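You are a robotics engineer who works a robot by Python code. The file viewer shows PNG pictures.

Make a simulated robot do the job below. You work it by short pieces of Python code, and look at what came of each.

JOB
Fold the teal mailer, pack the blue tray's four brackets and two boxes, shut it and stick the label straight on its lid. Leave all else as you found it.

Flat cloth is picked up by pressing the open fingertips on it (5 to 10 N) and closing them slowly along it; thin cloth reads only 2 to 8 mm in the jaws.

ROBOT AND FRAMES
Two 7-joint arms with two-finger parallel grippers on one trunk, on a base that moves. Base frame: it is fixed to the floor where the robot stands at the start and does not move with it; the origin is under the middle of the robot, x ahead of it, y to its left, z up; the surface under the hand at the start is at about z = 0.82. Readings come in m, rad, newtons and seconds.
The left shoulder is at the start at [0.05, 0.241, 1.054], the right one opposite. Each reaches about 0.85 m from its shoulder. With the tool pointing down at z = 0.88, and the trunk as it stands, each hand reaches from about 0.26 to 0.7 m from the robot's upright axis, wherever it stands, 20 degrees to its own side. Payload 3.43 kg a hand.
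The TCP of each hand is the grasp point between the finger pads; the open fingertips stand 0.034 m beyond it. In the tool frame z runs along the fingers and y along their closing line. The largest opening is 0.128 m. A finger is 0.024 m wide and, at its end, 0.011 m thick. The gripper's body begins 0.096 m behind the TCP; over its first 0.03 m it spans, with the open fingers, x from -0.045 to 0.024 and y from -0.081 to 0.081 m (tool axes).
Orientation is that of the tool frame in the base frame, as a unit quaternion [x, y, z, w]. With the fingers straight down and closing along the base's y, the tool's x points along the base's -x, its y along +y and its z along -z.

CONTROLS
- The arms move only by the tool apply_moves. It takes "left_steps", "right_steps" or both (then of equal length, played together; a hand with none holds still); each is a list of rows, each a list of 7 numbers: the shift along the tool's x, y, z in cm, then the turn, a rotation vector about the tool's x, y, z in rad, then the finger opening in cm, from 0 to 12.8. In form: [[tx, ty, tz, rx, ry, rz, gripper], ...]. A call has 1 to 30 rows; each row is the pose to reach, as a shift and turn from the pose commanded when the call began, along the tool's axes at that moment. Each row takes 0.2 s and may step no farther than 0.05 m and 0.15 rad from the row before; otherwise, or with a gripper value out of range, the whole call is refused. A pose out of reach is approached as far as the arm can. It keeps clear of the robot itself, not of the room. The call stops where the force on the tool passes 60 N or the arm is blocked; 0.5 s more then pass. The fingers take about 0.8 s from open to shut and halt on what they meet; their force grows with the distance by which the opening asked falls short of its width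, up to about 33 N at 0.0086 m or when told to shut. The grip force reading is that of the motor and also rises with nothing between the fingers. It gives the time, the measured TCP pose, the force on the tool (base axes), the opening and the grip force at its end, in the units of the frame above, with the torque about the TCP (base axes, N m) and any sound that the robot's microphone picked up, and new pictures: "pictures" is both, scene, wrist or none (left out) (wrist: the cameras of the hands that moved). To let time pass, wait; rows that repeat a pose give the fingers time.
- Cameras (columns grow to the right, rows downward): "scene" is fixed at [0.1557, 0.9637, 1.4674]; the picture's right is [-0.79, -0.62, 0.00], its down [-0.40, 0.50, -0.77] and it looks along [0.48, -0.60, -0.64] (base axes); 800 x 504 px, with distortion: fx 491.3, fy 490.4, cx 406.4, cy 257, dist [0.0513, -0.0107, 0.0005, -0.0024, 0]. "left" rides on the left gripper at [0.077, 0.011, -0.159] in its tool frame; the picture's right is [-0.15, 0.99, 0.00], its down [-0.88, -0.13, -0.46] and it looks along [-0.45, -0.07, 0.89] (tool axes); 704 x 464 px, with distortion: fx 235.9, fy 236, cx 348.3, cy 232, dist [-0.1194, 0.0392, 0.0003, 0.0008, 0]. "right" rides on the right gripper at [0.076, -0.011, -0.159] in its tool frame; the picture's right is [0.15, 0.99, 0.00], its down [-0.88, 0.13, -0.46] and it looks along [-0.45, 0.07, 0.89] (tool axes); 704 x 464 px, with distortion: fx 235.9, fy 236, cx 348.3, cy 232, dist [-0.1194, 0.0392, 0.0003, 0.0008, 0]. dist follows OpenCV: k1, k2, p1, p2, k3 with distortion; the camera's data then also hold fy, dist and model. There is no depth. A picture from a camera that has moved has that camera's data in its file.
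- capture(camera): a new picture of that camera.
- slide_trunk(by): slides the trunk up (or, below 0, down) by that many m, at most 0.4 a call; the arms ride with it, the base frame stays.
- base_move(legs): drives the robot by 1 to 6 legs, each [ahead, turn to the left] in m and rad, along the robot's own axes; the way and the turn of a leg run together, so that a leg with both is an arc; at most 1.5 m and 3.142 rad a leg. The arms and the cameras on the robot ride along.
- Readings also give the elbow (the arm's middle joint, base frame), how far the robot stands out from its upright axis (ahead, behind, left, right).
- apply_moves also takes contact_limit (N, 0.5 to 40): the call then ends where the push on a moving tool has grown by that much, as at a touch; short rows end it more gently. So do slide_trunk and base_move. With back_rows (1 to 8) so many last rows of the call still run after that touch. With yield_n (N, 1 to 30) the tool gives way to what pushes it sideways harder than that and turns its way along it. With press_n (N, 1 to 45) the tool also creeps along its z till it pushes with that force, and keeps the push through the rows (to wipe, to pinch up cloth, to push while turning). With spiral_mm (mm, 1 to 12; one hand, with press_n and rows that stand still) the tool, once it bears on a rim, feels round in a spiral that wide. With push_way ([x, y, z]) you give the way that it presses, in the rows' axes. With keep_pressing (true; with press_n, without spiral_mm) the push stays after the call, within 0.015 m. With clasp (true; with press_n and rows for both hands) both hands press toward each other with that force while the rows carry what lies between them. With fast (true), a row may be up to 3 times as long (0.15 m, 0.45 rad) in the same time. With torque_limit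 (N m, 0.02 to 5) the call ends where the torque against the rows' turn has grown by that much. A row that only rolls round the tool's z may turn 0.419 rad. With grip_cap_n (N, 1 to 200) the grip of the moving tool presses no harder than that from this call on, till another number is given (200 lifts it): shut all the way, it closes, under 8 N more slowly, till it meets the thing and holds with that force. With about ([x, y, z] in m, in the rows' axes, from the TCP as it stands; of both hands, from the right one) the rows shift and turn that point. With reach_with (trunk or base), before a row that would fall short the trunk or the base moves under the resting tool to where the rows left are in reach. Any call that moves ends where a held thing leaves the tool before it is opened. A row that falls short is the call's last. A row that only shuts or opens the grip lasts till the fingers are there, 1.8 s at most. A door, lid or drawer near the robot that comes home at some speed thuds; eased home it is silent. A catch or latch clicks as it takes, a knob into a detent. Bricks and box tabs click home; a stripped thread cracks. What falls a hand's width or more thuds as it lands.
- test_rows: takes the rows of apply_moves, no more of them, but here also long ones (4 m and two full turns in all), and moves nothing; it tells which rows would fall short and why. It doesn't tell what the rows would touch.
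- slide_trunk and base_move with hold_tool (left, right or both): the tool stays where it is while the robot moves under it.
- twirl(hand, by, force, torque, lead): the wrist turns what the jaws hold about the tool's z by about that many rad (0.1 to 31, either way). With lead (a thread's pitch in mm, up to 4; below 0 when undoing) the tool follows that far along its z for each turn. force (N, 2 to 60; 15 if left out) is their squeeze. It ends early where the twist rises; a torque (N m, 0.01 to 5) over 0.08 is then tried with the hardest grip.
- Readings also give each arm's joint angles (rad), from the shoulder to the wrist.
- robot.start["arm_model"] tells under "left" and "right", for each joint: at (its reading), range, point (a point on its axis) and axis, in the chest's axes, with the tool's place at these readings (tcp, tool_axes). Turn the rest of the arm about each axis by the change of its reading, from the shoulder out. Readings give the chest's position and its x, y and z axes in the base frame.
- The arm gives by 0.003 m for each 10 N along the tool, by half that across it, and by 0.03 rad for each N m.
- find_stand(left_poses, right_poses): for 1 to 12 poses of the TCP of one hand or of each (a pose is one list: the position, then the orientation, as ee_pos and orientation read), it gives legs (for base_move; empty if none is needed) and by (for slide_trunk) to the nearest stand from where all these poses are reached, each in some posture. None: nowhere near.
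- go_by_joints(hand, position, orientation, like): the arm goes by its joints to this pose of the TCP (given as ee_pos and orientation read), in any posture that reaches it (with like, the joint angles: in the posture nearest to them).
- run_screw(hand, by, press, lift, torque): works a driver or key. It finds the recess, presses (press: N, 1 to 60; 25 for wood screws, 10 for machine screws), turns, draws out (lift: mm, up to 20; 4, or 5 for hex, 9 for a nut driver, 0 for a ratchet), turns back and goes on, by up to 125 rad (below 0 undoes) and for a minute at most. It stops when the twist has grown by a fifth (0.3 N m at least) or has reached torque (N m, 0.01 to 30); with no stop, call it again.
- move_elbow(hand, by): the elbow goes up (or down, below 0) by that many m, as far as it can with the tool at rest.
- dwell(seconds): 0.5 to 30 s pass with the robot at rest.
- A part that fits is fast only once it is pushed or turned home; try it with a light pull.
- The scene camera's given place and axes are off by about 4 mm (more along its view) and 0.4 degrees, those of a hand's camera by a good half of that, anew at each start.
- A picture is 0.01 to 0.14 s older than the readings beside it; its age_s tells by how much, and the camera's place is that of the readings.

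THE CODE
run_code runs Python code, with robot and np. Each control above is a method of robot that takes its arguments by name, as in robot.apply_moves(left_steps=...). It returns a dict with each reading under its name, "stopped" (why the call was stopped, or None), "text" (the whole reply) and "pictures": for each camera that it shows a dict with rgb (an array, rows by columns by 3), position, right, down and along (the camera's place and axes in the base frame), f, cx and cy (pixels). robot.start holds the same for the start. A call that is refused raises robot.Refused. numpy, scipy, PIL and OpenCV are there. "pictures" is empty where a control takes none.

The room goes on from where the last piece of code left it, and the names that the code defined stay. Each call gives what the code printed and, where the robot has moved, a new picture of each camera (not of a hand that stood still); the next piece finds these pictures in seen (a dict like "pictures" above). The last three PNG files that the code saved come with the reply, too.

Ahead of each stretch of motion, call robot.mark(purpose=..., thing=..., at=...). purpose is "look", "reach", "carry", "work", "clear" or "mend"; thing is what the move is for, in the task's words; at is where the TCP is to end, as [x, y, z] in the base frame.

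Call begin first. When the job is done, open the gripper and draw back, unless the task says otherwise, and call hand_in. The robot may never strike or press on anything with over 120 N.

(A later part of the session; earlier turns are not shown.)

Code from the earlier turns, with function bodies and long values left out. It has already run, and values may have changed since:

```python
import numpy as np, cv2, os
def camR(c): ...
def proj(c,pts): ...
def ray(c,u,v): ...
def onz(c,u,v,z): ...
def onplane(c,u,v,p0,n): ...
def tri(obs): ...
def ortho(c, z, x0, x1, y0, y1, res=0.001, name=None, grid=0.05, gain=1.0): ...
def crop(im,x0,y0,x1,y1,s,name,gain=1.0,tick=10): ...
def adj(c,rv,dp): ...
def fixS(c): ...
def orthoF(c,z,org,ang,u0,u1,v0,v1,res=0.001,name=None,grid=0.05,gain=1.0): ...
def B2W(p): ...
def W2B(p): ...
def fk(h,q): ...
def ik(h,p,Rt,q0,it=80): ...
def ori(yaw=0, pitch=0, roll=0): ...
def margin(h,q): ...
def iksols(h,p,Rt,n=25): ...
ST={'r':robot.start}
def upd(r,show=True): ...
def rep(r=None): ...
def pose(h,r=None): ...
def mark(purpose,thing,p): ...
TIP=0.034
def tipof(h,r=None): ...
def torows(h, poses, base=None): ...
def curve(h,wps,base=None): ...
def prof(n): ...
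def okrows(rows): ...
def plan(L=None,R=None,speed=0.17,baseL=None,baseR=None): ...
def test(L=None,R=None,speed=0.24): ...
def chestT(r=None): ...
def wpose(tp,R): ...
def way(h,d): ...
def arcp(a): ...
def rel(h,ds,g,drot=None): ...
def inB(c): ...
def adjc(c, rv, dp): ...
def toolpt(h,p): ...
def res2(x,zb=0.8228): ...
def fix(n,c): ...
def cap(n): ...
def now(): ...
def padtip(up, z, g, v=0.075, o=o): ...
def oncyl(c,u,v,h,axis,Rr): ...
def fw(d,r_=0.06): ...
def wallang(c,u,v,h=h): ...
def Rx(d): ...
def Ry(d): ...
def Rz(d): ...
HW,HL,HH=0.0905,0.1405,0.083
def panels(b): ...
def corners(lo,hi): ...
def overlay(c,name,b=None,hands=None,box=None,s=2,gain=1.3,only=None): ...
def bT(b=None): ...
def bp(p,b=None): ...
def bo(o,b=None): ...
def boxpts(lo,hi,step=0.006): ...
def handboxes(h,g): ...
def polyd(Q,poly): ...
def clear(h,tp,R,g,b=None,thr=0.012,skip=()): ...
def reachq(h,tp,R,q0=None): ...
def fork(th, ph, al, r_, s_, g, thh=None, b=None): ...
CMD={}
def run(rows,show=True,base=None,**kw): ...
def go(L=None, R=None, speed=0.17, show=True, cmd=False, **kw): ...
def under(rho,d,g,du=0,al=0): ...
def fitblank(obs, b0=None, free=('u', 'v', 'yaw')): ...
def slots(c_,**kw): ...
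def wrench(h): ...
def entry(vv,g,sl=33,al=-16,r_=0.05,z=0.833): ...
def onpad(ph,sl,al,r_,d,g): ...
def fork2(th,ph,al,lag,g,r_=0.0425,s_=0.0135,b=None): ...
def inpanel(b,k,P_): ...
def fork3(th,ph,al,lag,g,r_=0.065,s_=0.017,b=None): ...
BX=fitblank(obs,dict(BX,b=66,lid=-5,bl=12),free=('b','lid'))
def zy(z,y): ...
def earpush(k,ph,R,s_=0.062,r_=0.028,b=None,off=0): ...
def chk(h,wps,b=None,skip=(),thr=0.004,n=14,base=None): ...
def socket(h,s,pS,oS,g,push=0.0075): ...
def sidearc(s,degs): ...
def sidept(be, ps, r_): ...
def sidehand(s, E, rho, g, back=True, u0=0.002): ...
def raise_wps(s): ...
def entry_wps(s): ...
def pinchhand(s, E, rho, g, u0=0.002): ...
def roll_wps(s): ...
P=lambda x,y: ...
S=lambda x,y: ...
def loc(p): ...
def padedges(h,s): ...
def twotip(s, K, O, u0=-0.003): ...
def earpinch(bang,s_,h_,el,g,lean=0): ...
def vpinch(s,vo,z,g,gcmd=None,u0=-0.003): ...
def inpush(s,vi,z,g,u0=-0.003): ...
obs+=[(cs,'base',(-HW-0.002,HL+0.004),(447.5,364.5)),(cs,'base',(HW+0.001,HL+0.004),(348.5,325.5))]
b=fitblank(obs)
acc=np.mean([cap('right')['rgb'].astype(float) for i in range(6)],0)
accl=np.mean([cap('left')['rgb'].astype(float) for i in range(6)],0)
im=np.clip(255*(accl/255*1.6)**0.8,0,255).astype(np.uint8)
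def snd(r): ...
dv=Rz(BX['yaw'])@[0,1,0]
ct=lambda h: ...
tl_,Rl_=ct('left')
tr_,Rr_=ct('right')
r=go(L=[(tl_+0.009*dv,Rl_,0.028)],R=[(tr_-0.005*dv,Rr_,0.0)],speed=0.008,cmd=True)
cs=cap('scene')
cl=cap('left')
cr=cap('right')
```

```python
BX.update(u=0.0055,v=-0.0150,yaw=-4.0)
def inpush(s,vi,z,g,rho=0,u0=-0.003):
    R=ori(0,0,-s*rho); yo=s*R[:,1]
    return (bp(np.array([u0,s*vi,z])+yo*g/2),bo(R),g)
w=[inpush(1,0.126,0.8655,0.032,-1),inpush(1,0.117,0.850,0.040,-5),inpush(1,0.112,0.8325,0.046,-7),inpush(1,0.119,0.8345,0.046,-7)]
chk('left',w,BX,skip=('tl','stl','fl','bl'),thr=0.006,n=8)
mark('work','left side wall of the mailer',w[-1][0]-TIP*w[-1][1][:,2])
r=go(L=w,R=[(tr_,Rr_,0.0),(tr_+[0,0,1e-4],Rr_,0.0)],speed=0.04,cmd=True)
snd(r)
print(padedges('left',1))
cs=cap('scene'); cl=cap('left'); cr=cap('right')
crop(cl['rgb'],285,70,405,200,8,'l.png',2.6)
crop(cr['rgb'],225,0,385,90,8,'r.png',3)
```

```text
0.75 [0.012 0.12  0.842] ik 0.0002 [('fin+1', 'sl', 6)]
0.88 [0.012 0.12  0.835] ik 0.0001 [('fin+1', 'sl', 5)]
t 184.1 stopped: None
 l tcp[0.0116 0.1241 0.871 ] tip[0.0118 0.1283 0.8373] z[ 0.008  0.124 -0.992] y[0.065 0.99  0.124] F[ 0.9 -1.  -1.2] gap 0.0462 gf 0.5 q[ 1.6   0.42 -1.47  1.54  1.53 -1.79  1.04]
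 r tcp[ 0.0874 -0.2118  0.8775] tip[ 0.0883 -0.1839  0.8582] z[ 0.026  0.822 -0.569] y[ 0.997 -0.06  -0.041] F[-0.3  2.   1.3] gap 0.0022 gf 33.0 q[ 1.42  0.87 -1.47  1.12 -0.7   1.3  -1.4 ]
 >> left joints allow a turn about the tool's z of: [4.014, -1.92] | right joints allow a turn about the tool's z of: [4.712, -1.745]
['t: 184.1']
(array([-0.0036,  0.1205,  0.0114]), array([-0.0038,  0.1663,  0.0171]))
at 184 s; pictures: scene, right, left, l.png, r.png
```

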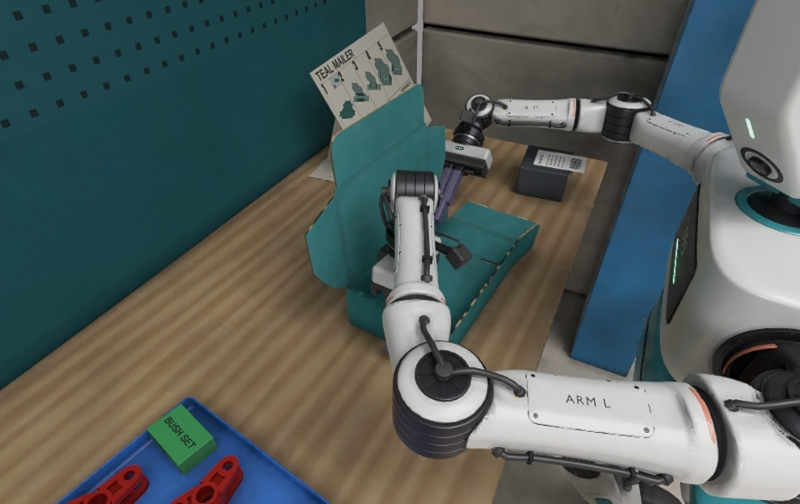

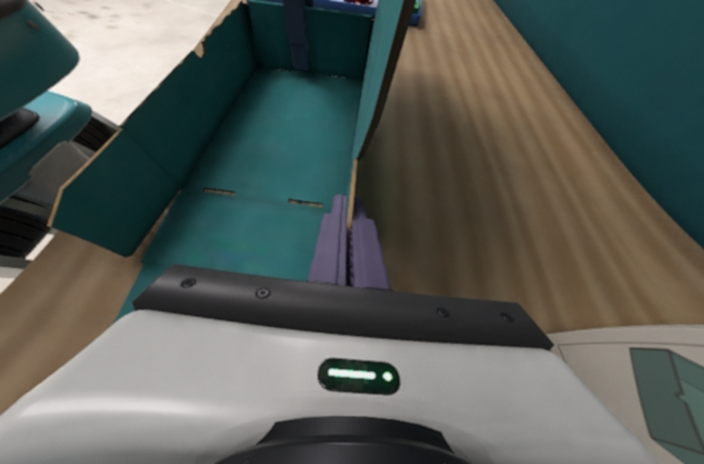

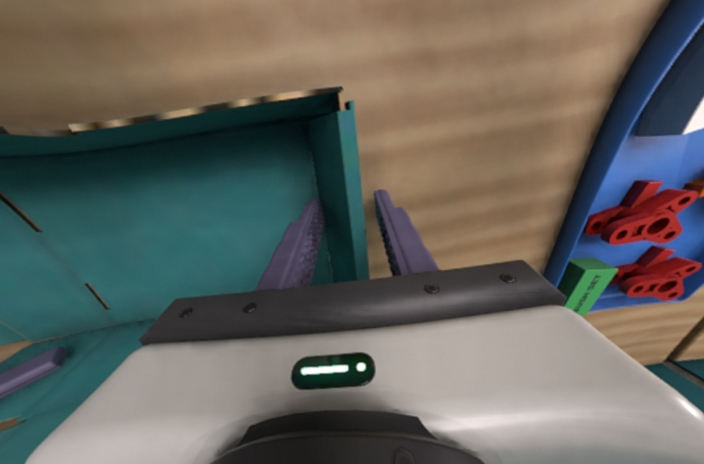

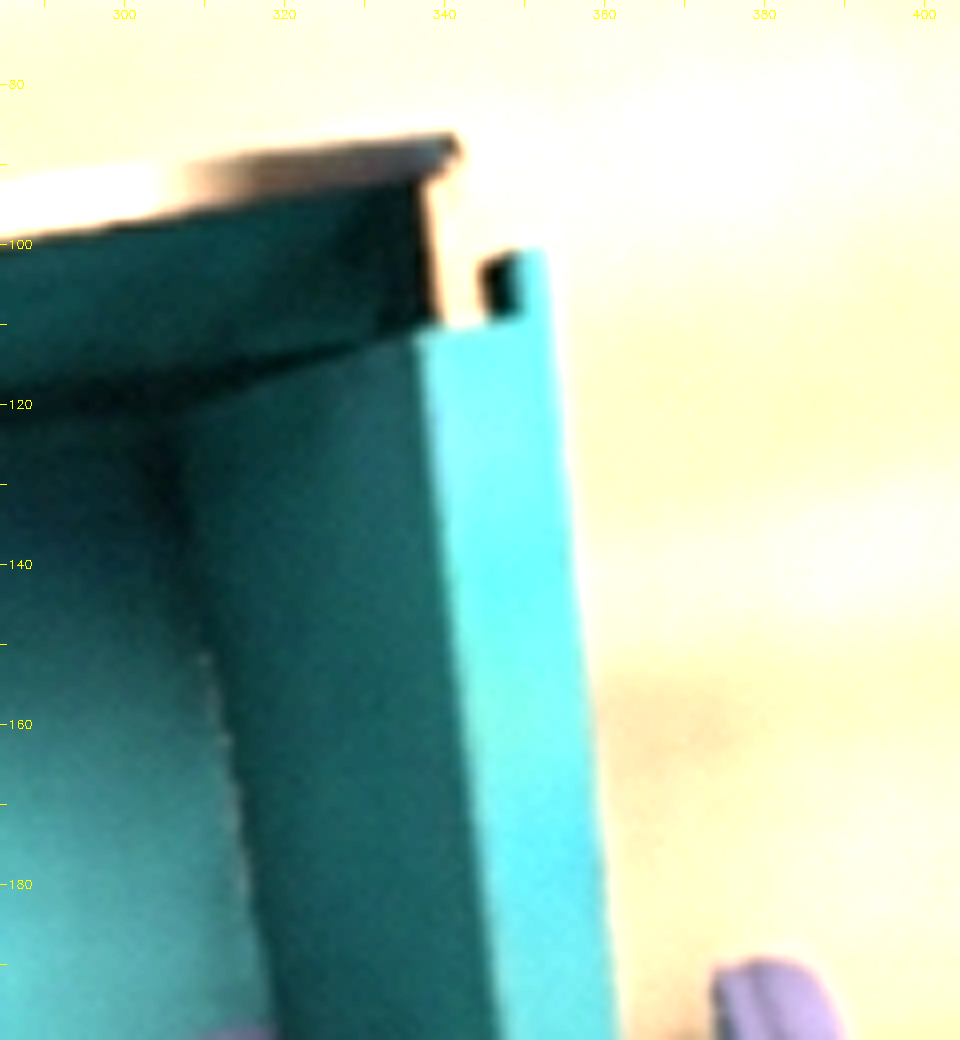

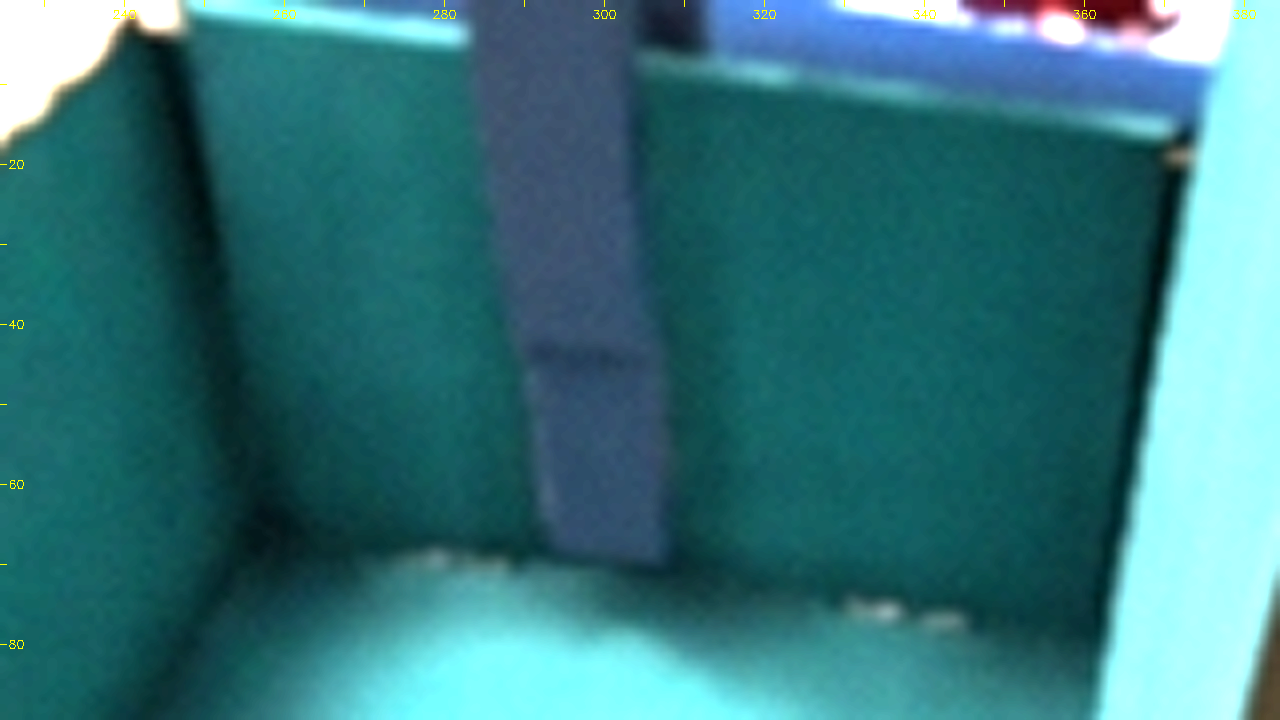

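```python
BX.update(u=0.0075,v=-0.0150,yaw=-5.0)
w=[inpush(1,0.146,0.8352,0.046,-8)]
mark('work','left side wall of the mailer',w[-1][0]-TIP*w[-1][1][:,2])
r=go(L=w,R=[(tr_-0.007*dv,Rr_,0.0)],speed=0.015,cmd=True)
snd(r)
print(padedges('left',1))
cs=cap('scene'); cl=cap('left'); cr=cap('right')
crop(cl['rgb'],285,70,405,200,8,'l.png',2.6)
crop(cr['rgb'],235,0,395,90,8,'r.png',3)
```

```text
t 186.6 stopped: None
 l tcp[0.0197 0.1427 0.8748] tip[0.0205 0.1468 0.8411] z[ 0.023  0.12  -0.993] y[0.088 0.989 0.121] F[  1.9 -12.7   1.1] gap 0.0478 gf 6.6 q[ 1.61  0.48 -1.48  1.56  1.52 -1.78  0.98]
 r tcp[ 0.0845 -0.212   0.8763] tip[ 0.085  -0.184   0.8571] z[ 0.016  0.825 -0.565] y[ 0.998 -0.051 -0.046] F[-1.8 12.5  0.1] gap 0.0022 gf 33.7 q[ 1.41  0.86 -1.46  1.11 -0.69  1.31 -1.42]
 >> left joints allow a turn about the tool's z of: [3.84, -1.92] | right joints allow a turn about the tool's z of: [4.712, -1.745]
['t: 186.6']
(array([-0.0012,  0.1386,  0.0152]), array([-0.0011,  0.186 ,  0.021 ]))
at 187 s; pictures: scene, left, l.png, r.png
```

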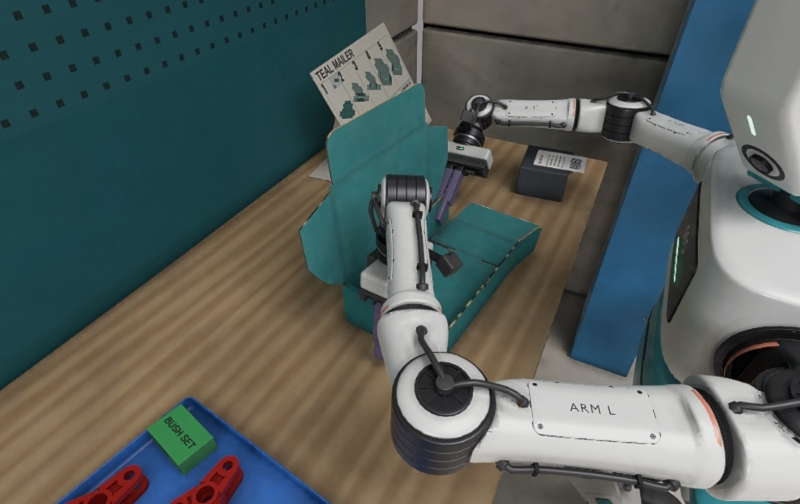

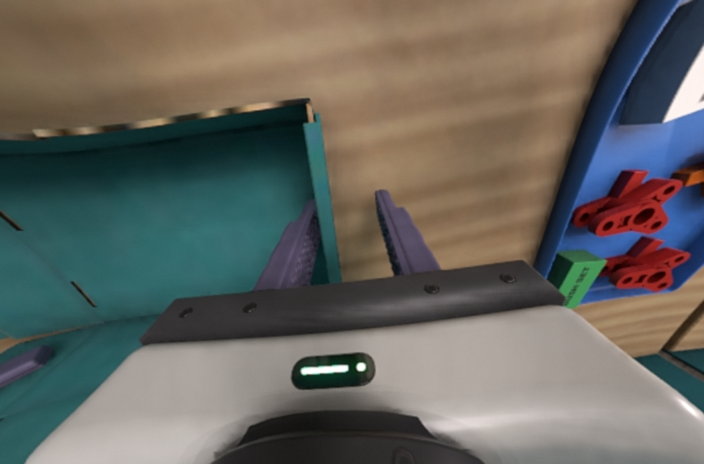

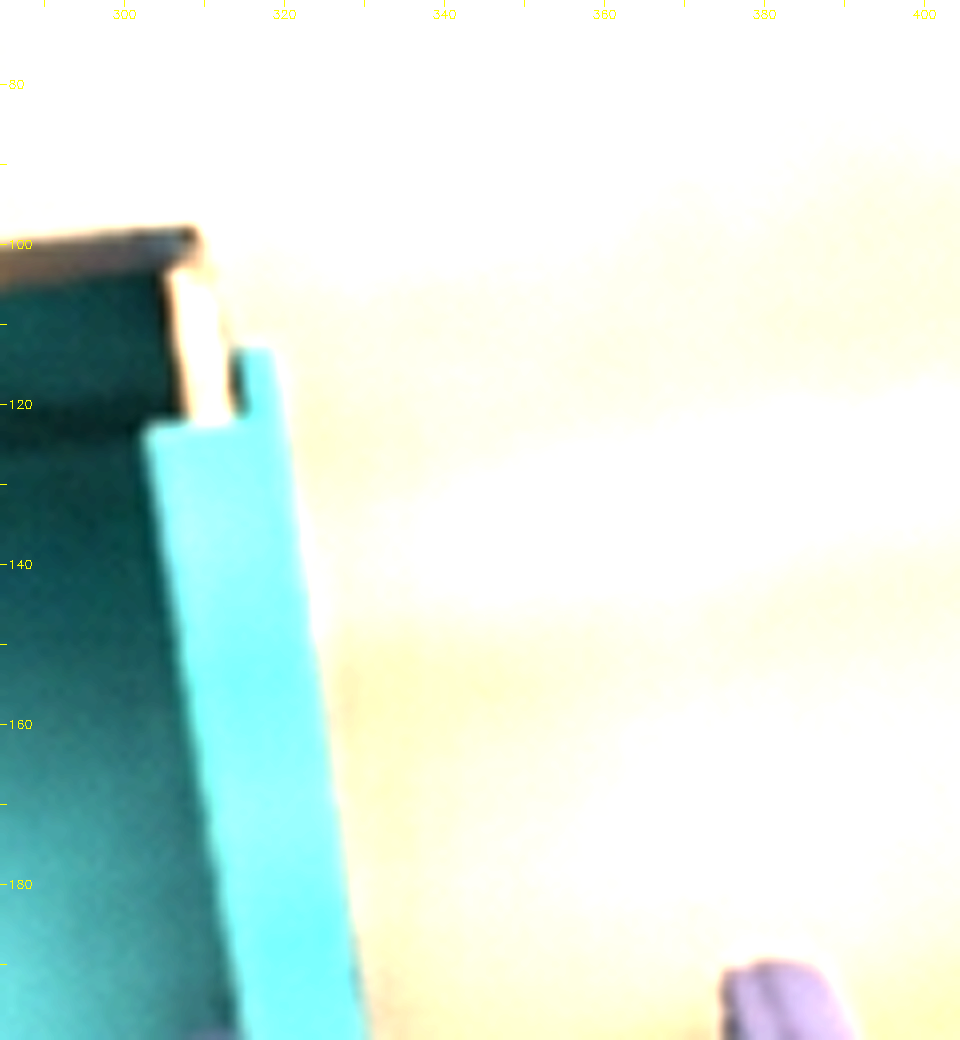

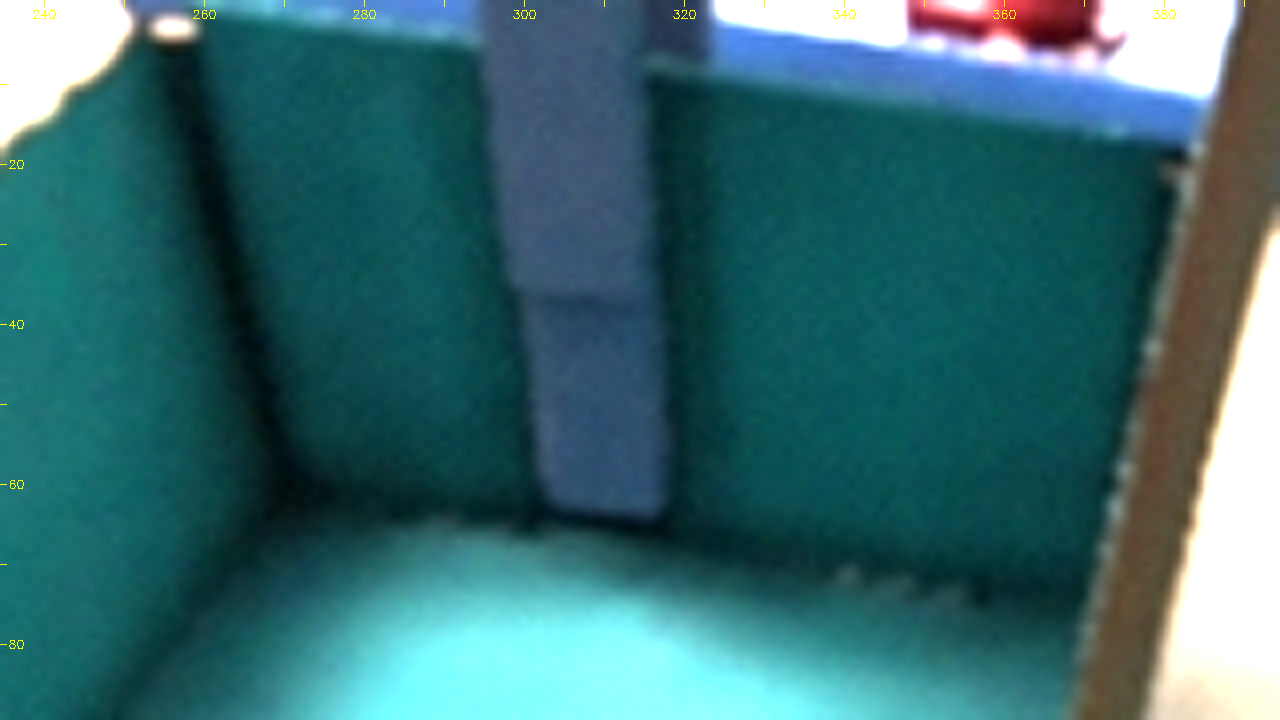

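```python
def darkends(c_,box,thr=0.75):
    x0,y0,x1,y1=box; g=c_['rgb'][y0:y1,x0:x1].astype(float)
    teal=g[...,1]+g[...,2]-2*g[...,0]; m=teal<thr*np.median(teal)
    ys,xs=np.nonzero(m); Q=np.c_[xs+x0,ys+y0].astype(float); mu=Q.mean(0); U=np.linalg.svd(Q-mu,full_matrices=False)[2][0]
    t=(Q-mu)@U; return mu+U*t.min(),mu+U*t.max()
print(darkends(cr,(195,175,255,200)),darkends(cr,(280,190,327,212)),darkends(cl,(60,270,110,312)),darkends(cl,(0,200,35,240)))
crop(cr['rgb'],190,170,340,220,8,'r.png',2.5)
crop(cs['rgb'],330,270,480,380,8,'s.png',2.0)
```

```text
(array([194.2493, 184.2984]), array([236.187 , 187.6841])) (array([288.1616, 198.2075]), array([326.9937, 206.1281])) (array([ 72.0443, 280.9617]), array([ 94.7982, 307.3107])) (array([ -2.0024, 210.3004]), array([ 21.4829, 230.7429]))
at 187 s; pictures: r.png, s.png
```

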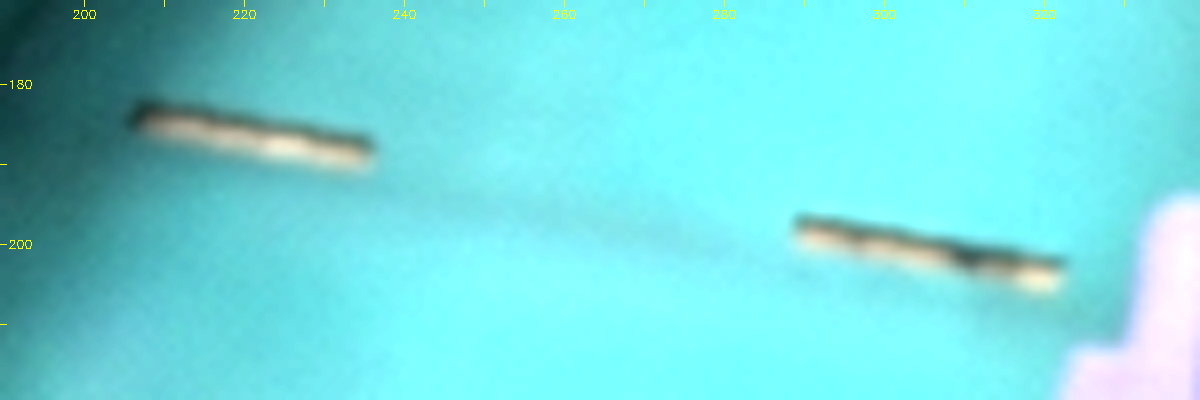

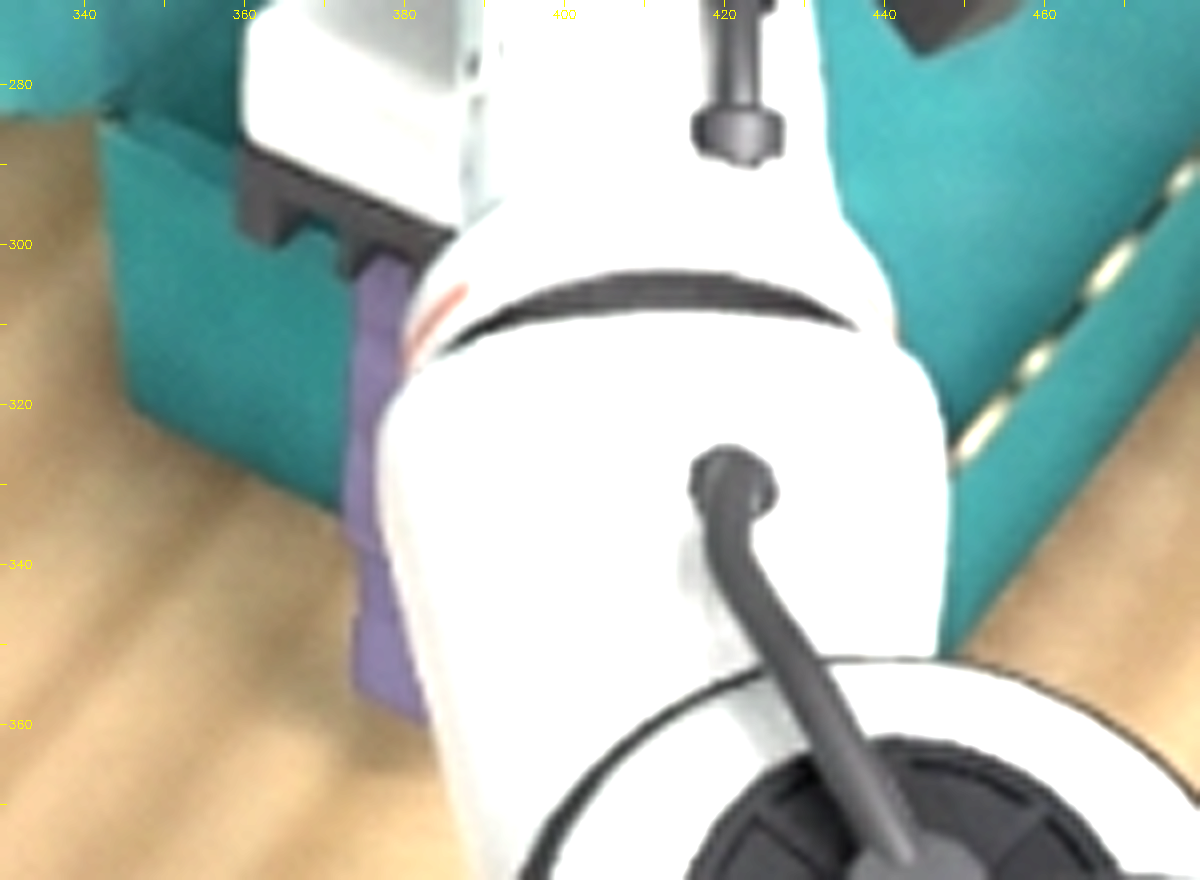

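```python
obs=slots(cl,FRb=(21.5,230.5),BRf=(72,281),BRb=(94.8,307.3))+slots(cr,FRf=(206.3,183.7),FRb=(236.2,188.5),BRf=(288.8,198),BRb=(322.3,203.8))
obs+=[(cs,'base',(HW+0.001,HL+0.004),(346,320.5))]
b=fitblank(obs); BX.update(u=b['u'],v=b['v'],yaw=b['yaw'])
print('top in',loc(onz(cl,302.5,123,0.908)),'top out',loc(onz(cl,318.5,113,0.906)),loc(onz(cl,314.5,113,0.906)),'ear',loc(onz(cl,305.5,106,0.904)),loc(onz(cl,311.5,106,0.904)),'fw corner',loc(onz(cl,309,98,0.906)))
print('right cam foot',loc(onz(cr,348,72.5,0.823)))
print(padedges('left',1))
```

```text
{'u': np.float64(0.0121), 'v': np.float64(-0.0108), 'yaw': np.float64(-8.0429)} res [-0.9  0.5  0.3  1.  -0.1 -0.5  0.7 -0.3  0.6  0.1 -0.2 -0.2 -1.2 -0.1 -1.2  1. ]
top in [-0.0893  0.1326  0.085 ] top out [-0.093  0.141  0.083] [-0.0932  0.139   0.083 ] ear [-0.0969  0.1351  0.081 ] [-0.0966  0.138   0.081 ] fw corner [-0.1002  0.1374  0.083 ]
right cam foot [0.0459 0.1444 0.    ]
(array([-0.0126,  0.1336,  0.0152]), array([-0.015 ,  0.1809,  0.021 ]))
at 187 s; pictures: none, as the robot has not moved
```

```python
tl_,Rl_=ct('left')
mark('work','left side wall of the mailer',tl_+[0,0,-0.009]-TIP*Rl_[:,2])
r=go(L=[(tl_+[0,0,-0.009],Rl_,0.046)],speed=0.012,cmd=True)
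snd(r)
print(padedges('left',1))
cs=cap('scene'); cl=cap('left'); cr=cap('right')
crop(cl['rgb'],270,70,390,200,8,'l.png',1.6)
crop(cr['rgb'],235,0,395,90,8,'r.png',3)
```

```text
t 187.9 stopped: None
 l tcp[0.0173 0.1428 0.87  ] tip[0.0181 0.1466 0.8362] z[ 0.026  0.113 -0.993] y[0.09  0.989 0.115] F[  0.6 -11.7   7.3] gap 0.0475 gf 5.1 q[ 1.59  0.48 -1.48  1.56  1.51 -1.76  0.98]
 r tcp[ 0.0842 -0.2119  0.8765] tip[ 0.0848 -0.184   0.8571] z[ 0.017  0.822 -0.57 ] y[ 0.998 -0.052 -0.045] F[-2.5 12.8 -0.6] gap 0.0022 gf 33.1 q[ 1.41  0.86 -1.47  1.11 -0.7   1.31 -1.41]
 >> left joints allow a turn about the tool's z of: [3.84, -1.92] | heard: click, click
['t: 187.9', 'heard: click, click']
(array([-0.0149,  0.1332,  0.0105]), array([-0.0173,  0.1803,  0.016 ]))
at 188 s; pictures: scene, left, l.png, r.png
```

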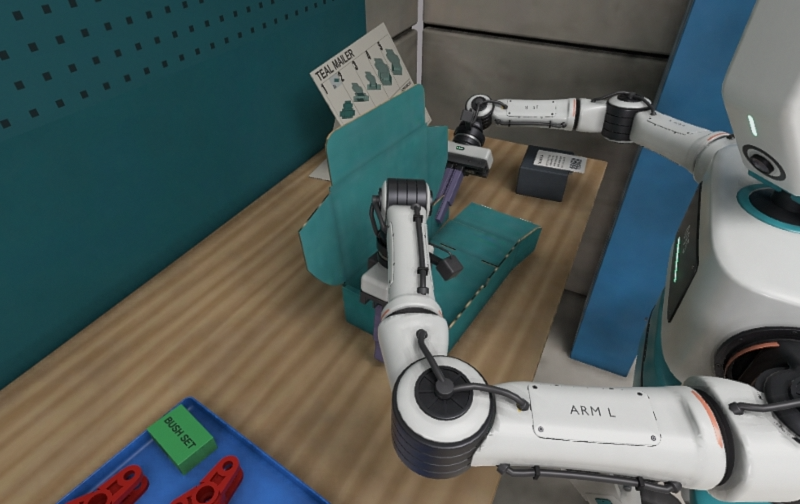

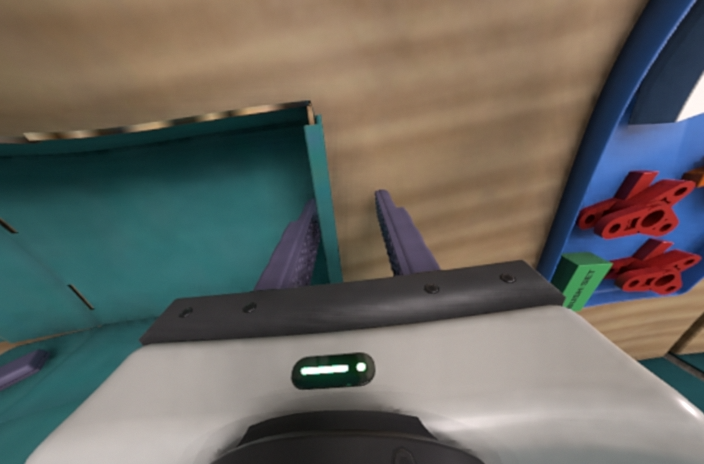

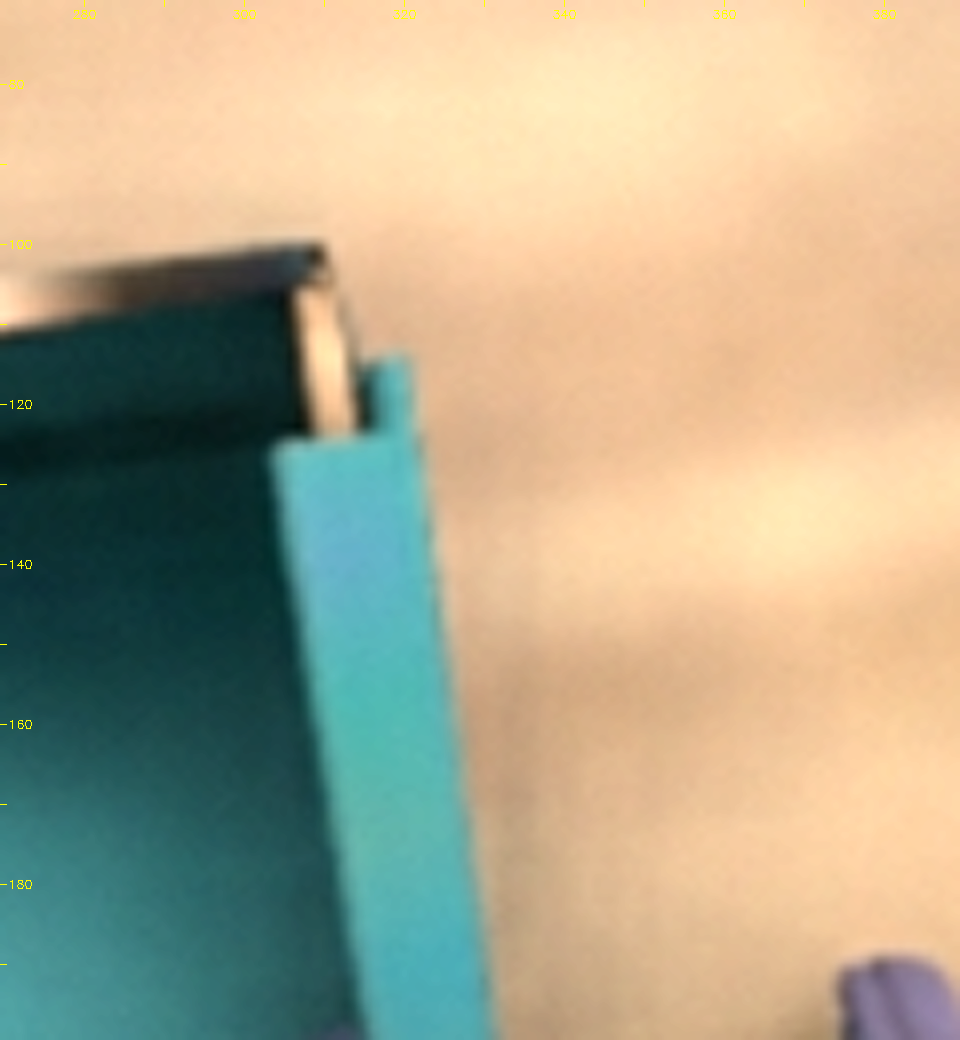

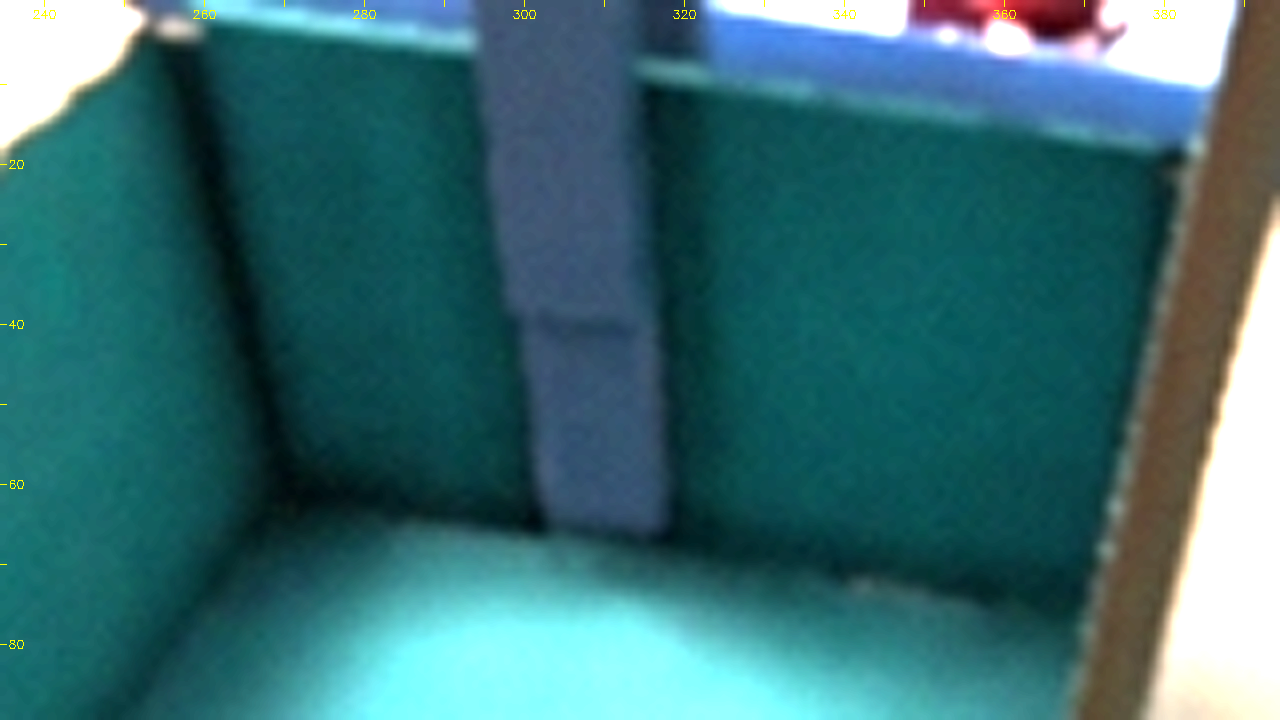

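```python
BX.update(sl=90,tl=180,f=85.5,b=87,fl=90,bl=90)
oV=bo(ori(0,0,0))
w=[inpush(1,0.1295,0.8345,0.044,-6,u0=-0.014),(bp([-0.008,0.1385,0.850]),oV,0.03),(bp([-0.006,0.1385,0.853]),oV,0.018),(bp([-0.006,0.1385,0.853]),oV,0.0)]
pr,Rr=pose('right')
mark('reach','left wall of the mailer',w[-1][0]-TIP*oV[:,2])
r=go(L=w,R=[(pr+TIP*Rr[:,2],Rr,0.0),(pr+TIP*Rr[:,2]+[0,0,1e-4],Rr,0.0)],speed=0.04,cmd=True)
snd(r)
print(padedges('left',1))
cs=cap('scene'); cl=cap('left'); cr=cap('right')
overlay(cs,'s.png',BX,None,box=(250,60,600,400),s=3.5,only=('f','b','base','sl','sr','tr','lid','fr'))
overlay(cr,'r.png',BX,None,s=2,gain=1.5,only=('f','b','base','tl','sr','tr','fr'))
```

```text
t 190.9 stopped: None
 l tcp[0.0236 0.128  0.8877] tip[0.0237 0.1282 0.8537] z[ 0.003  0.004 -1.   ] y[0.137 0.991 0.004] F[-0.3 -0.5  0.1] gap 0.0092 gf 32.8 q[ 1.59  0.48 -1.41  1.51  1.57 -1.74  0.89]
 r tcp[ 0.0836 -0.2101  0.8769] tip[ 0.084  -0.1821  0.8577] z[ 0.013  0.824 -0.566] y[ 0.998 -0.049 -0.05 ] F[ 0.1 -0.2  3.5] gap 0.0022 gf 33.2 q[ 1.41  0.87 -1.46  1.12 -0.7   1.31 -1.4 ]
 >> left joints allow a turn about the tool's z of: [3.84, -2.094] | right joints allow a turn about the tool's z of: [4.712, -1.745]
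['t: 190.9']
(array([-0.008 ,  0.1346,  0.0307]), array([-0.008 ,  0.1438,  0.0307]))
at 191 s; pictures: scene, left, s.png, r.png
```

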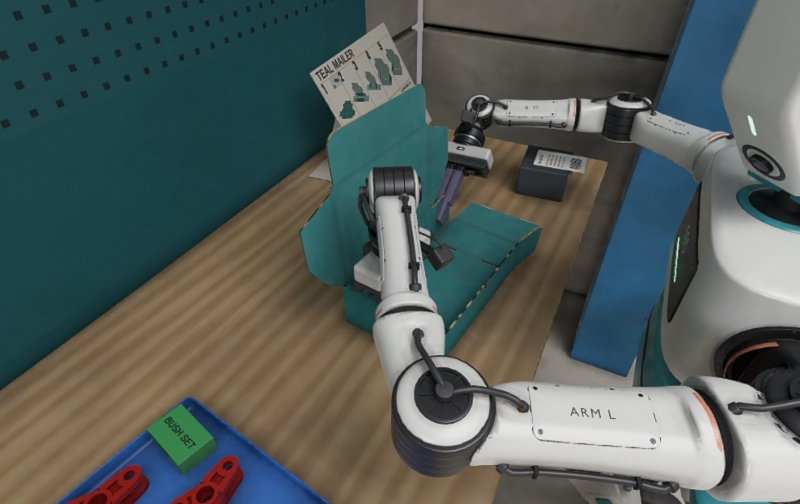

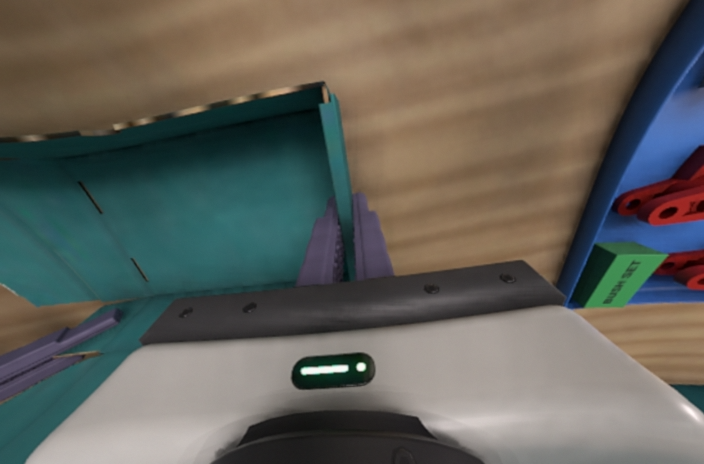

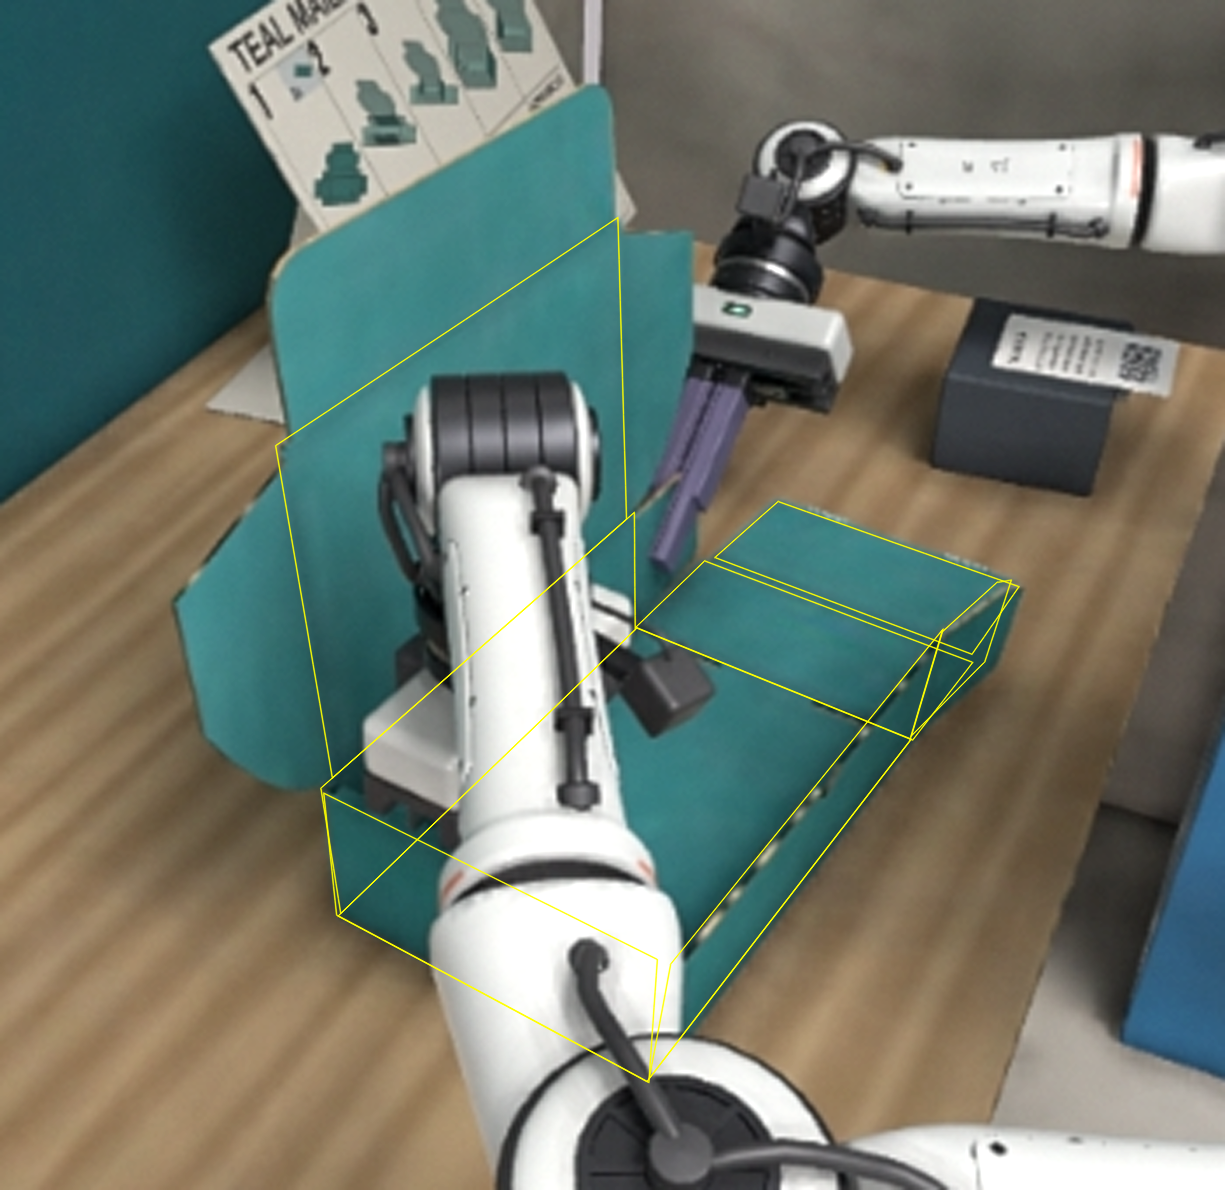

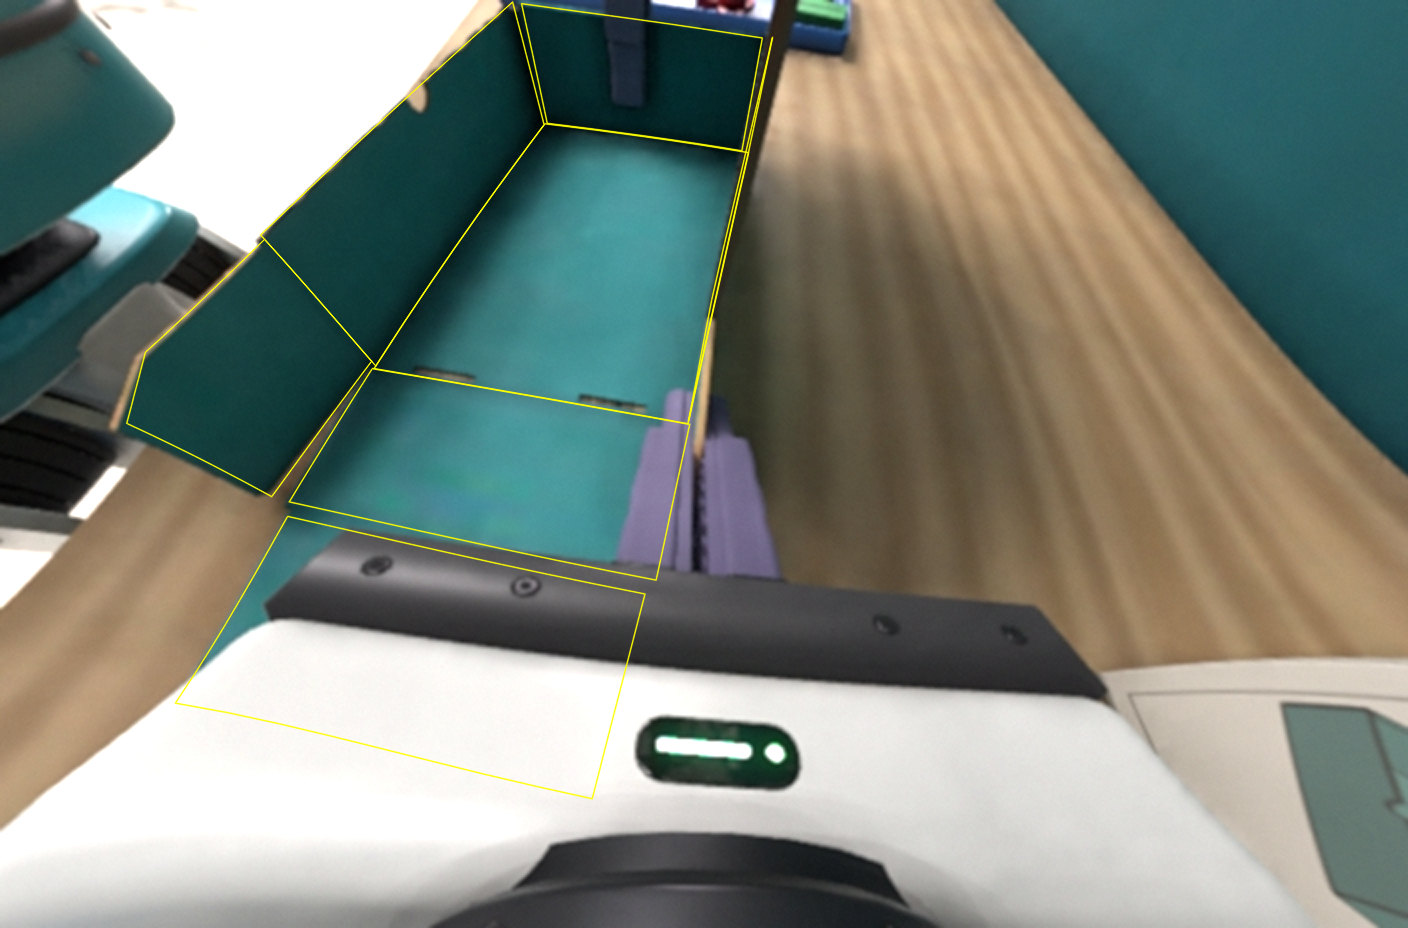

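```python
def carry(h,b0,b1,n=3):
    t0,R0_=ct(h); out=[]
    for a in np.linspace(0,1,n+1)[1:]:
        dy=a*(b1['yaw']-b0['yaw']); c0=np.array([b0['u'],b0['v'],0]); c1=c0+a*np.array([b1['u']-b0['u'],b1['v']-b0['v'],0])
        out.append((c1+Rz(dy)@(t0-c0),Rz(dy)@R0_,0.0))
    return out
B1=dict(BX,u=0.0,v=0.085,yaw=0.0)
wL=carry('left',BX,B1); wR=carry('right',BX,B1)
wR=[(p_+[0,0,0.001],R_,g_) for p_,R_,g_ in wR]
test(L=wL,R=wR)
mark('carry','teal mailer',wL[-1][0]-TIP*wL[-1][1][:,2])
r=go(L=wL,R=wR,speed=0.1,cmd=True)
BX.update(B1)
cs=cap('scene'); cl=cap('left'); cr=cap('right')
overlay(cs,'s.png',BX,None,box=(200,60,600,430),s=3,only=('f','b','base','sl','sr','tr','lid','fr'))
overlay(cr,'r.png',BX,None,s=2,gain=1.5,only=('f','b','base','tl','sr','tr','fr'))
```

```text
every row is in reach
t 192.8 stopped: None
 l tcp[-0.0077  0.2239  0.8881] tip[-0.0074  0.224   0.8541] z[ 0.006  0.003 -1.   ] y[-0.001  1.     0.003] F[-0.  -1.1  0.1] gap 0.0091 gf 33.4 q[ 1.6   0.79 -1.4   1.73  1.62 -1.75  0.94]
 r tcp[ 0.0977 -0.1045  0.8772] tip[ 0.0945 -0.0767  0.8579] z[-0.096  0.818 -0.567] y[ 0.995  0.08  -0.053] F[0.5 0.6 2.4] gap 0.0022 gf 33.2 q[ 1.45  0.6  -1.5   1.   -0.7   1.31 -1.39]
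 >> left joints allow a turn about the tool's z of: [3.84, -1.92] | right joints allow a turn about the tool's z of: [4.712, -1.745]
at 193 s; pictures: scene, right, left, s.png, r.png
```

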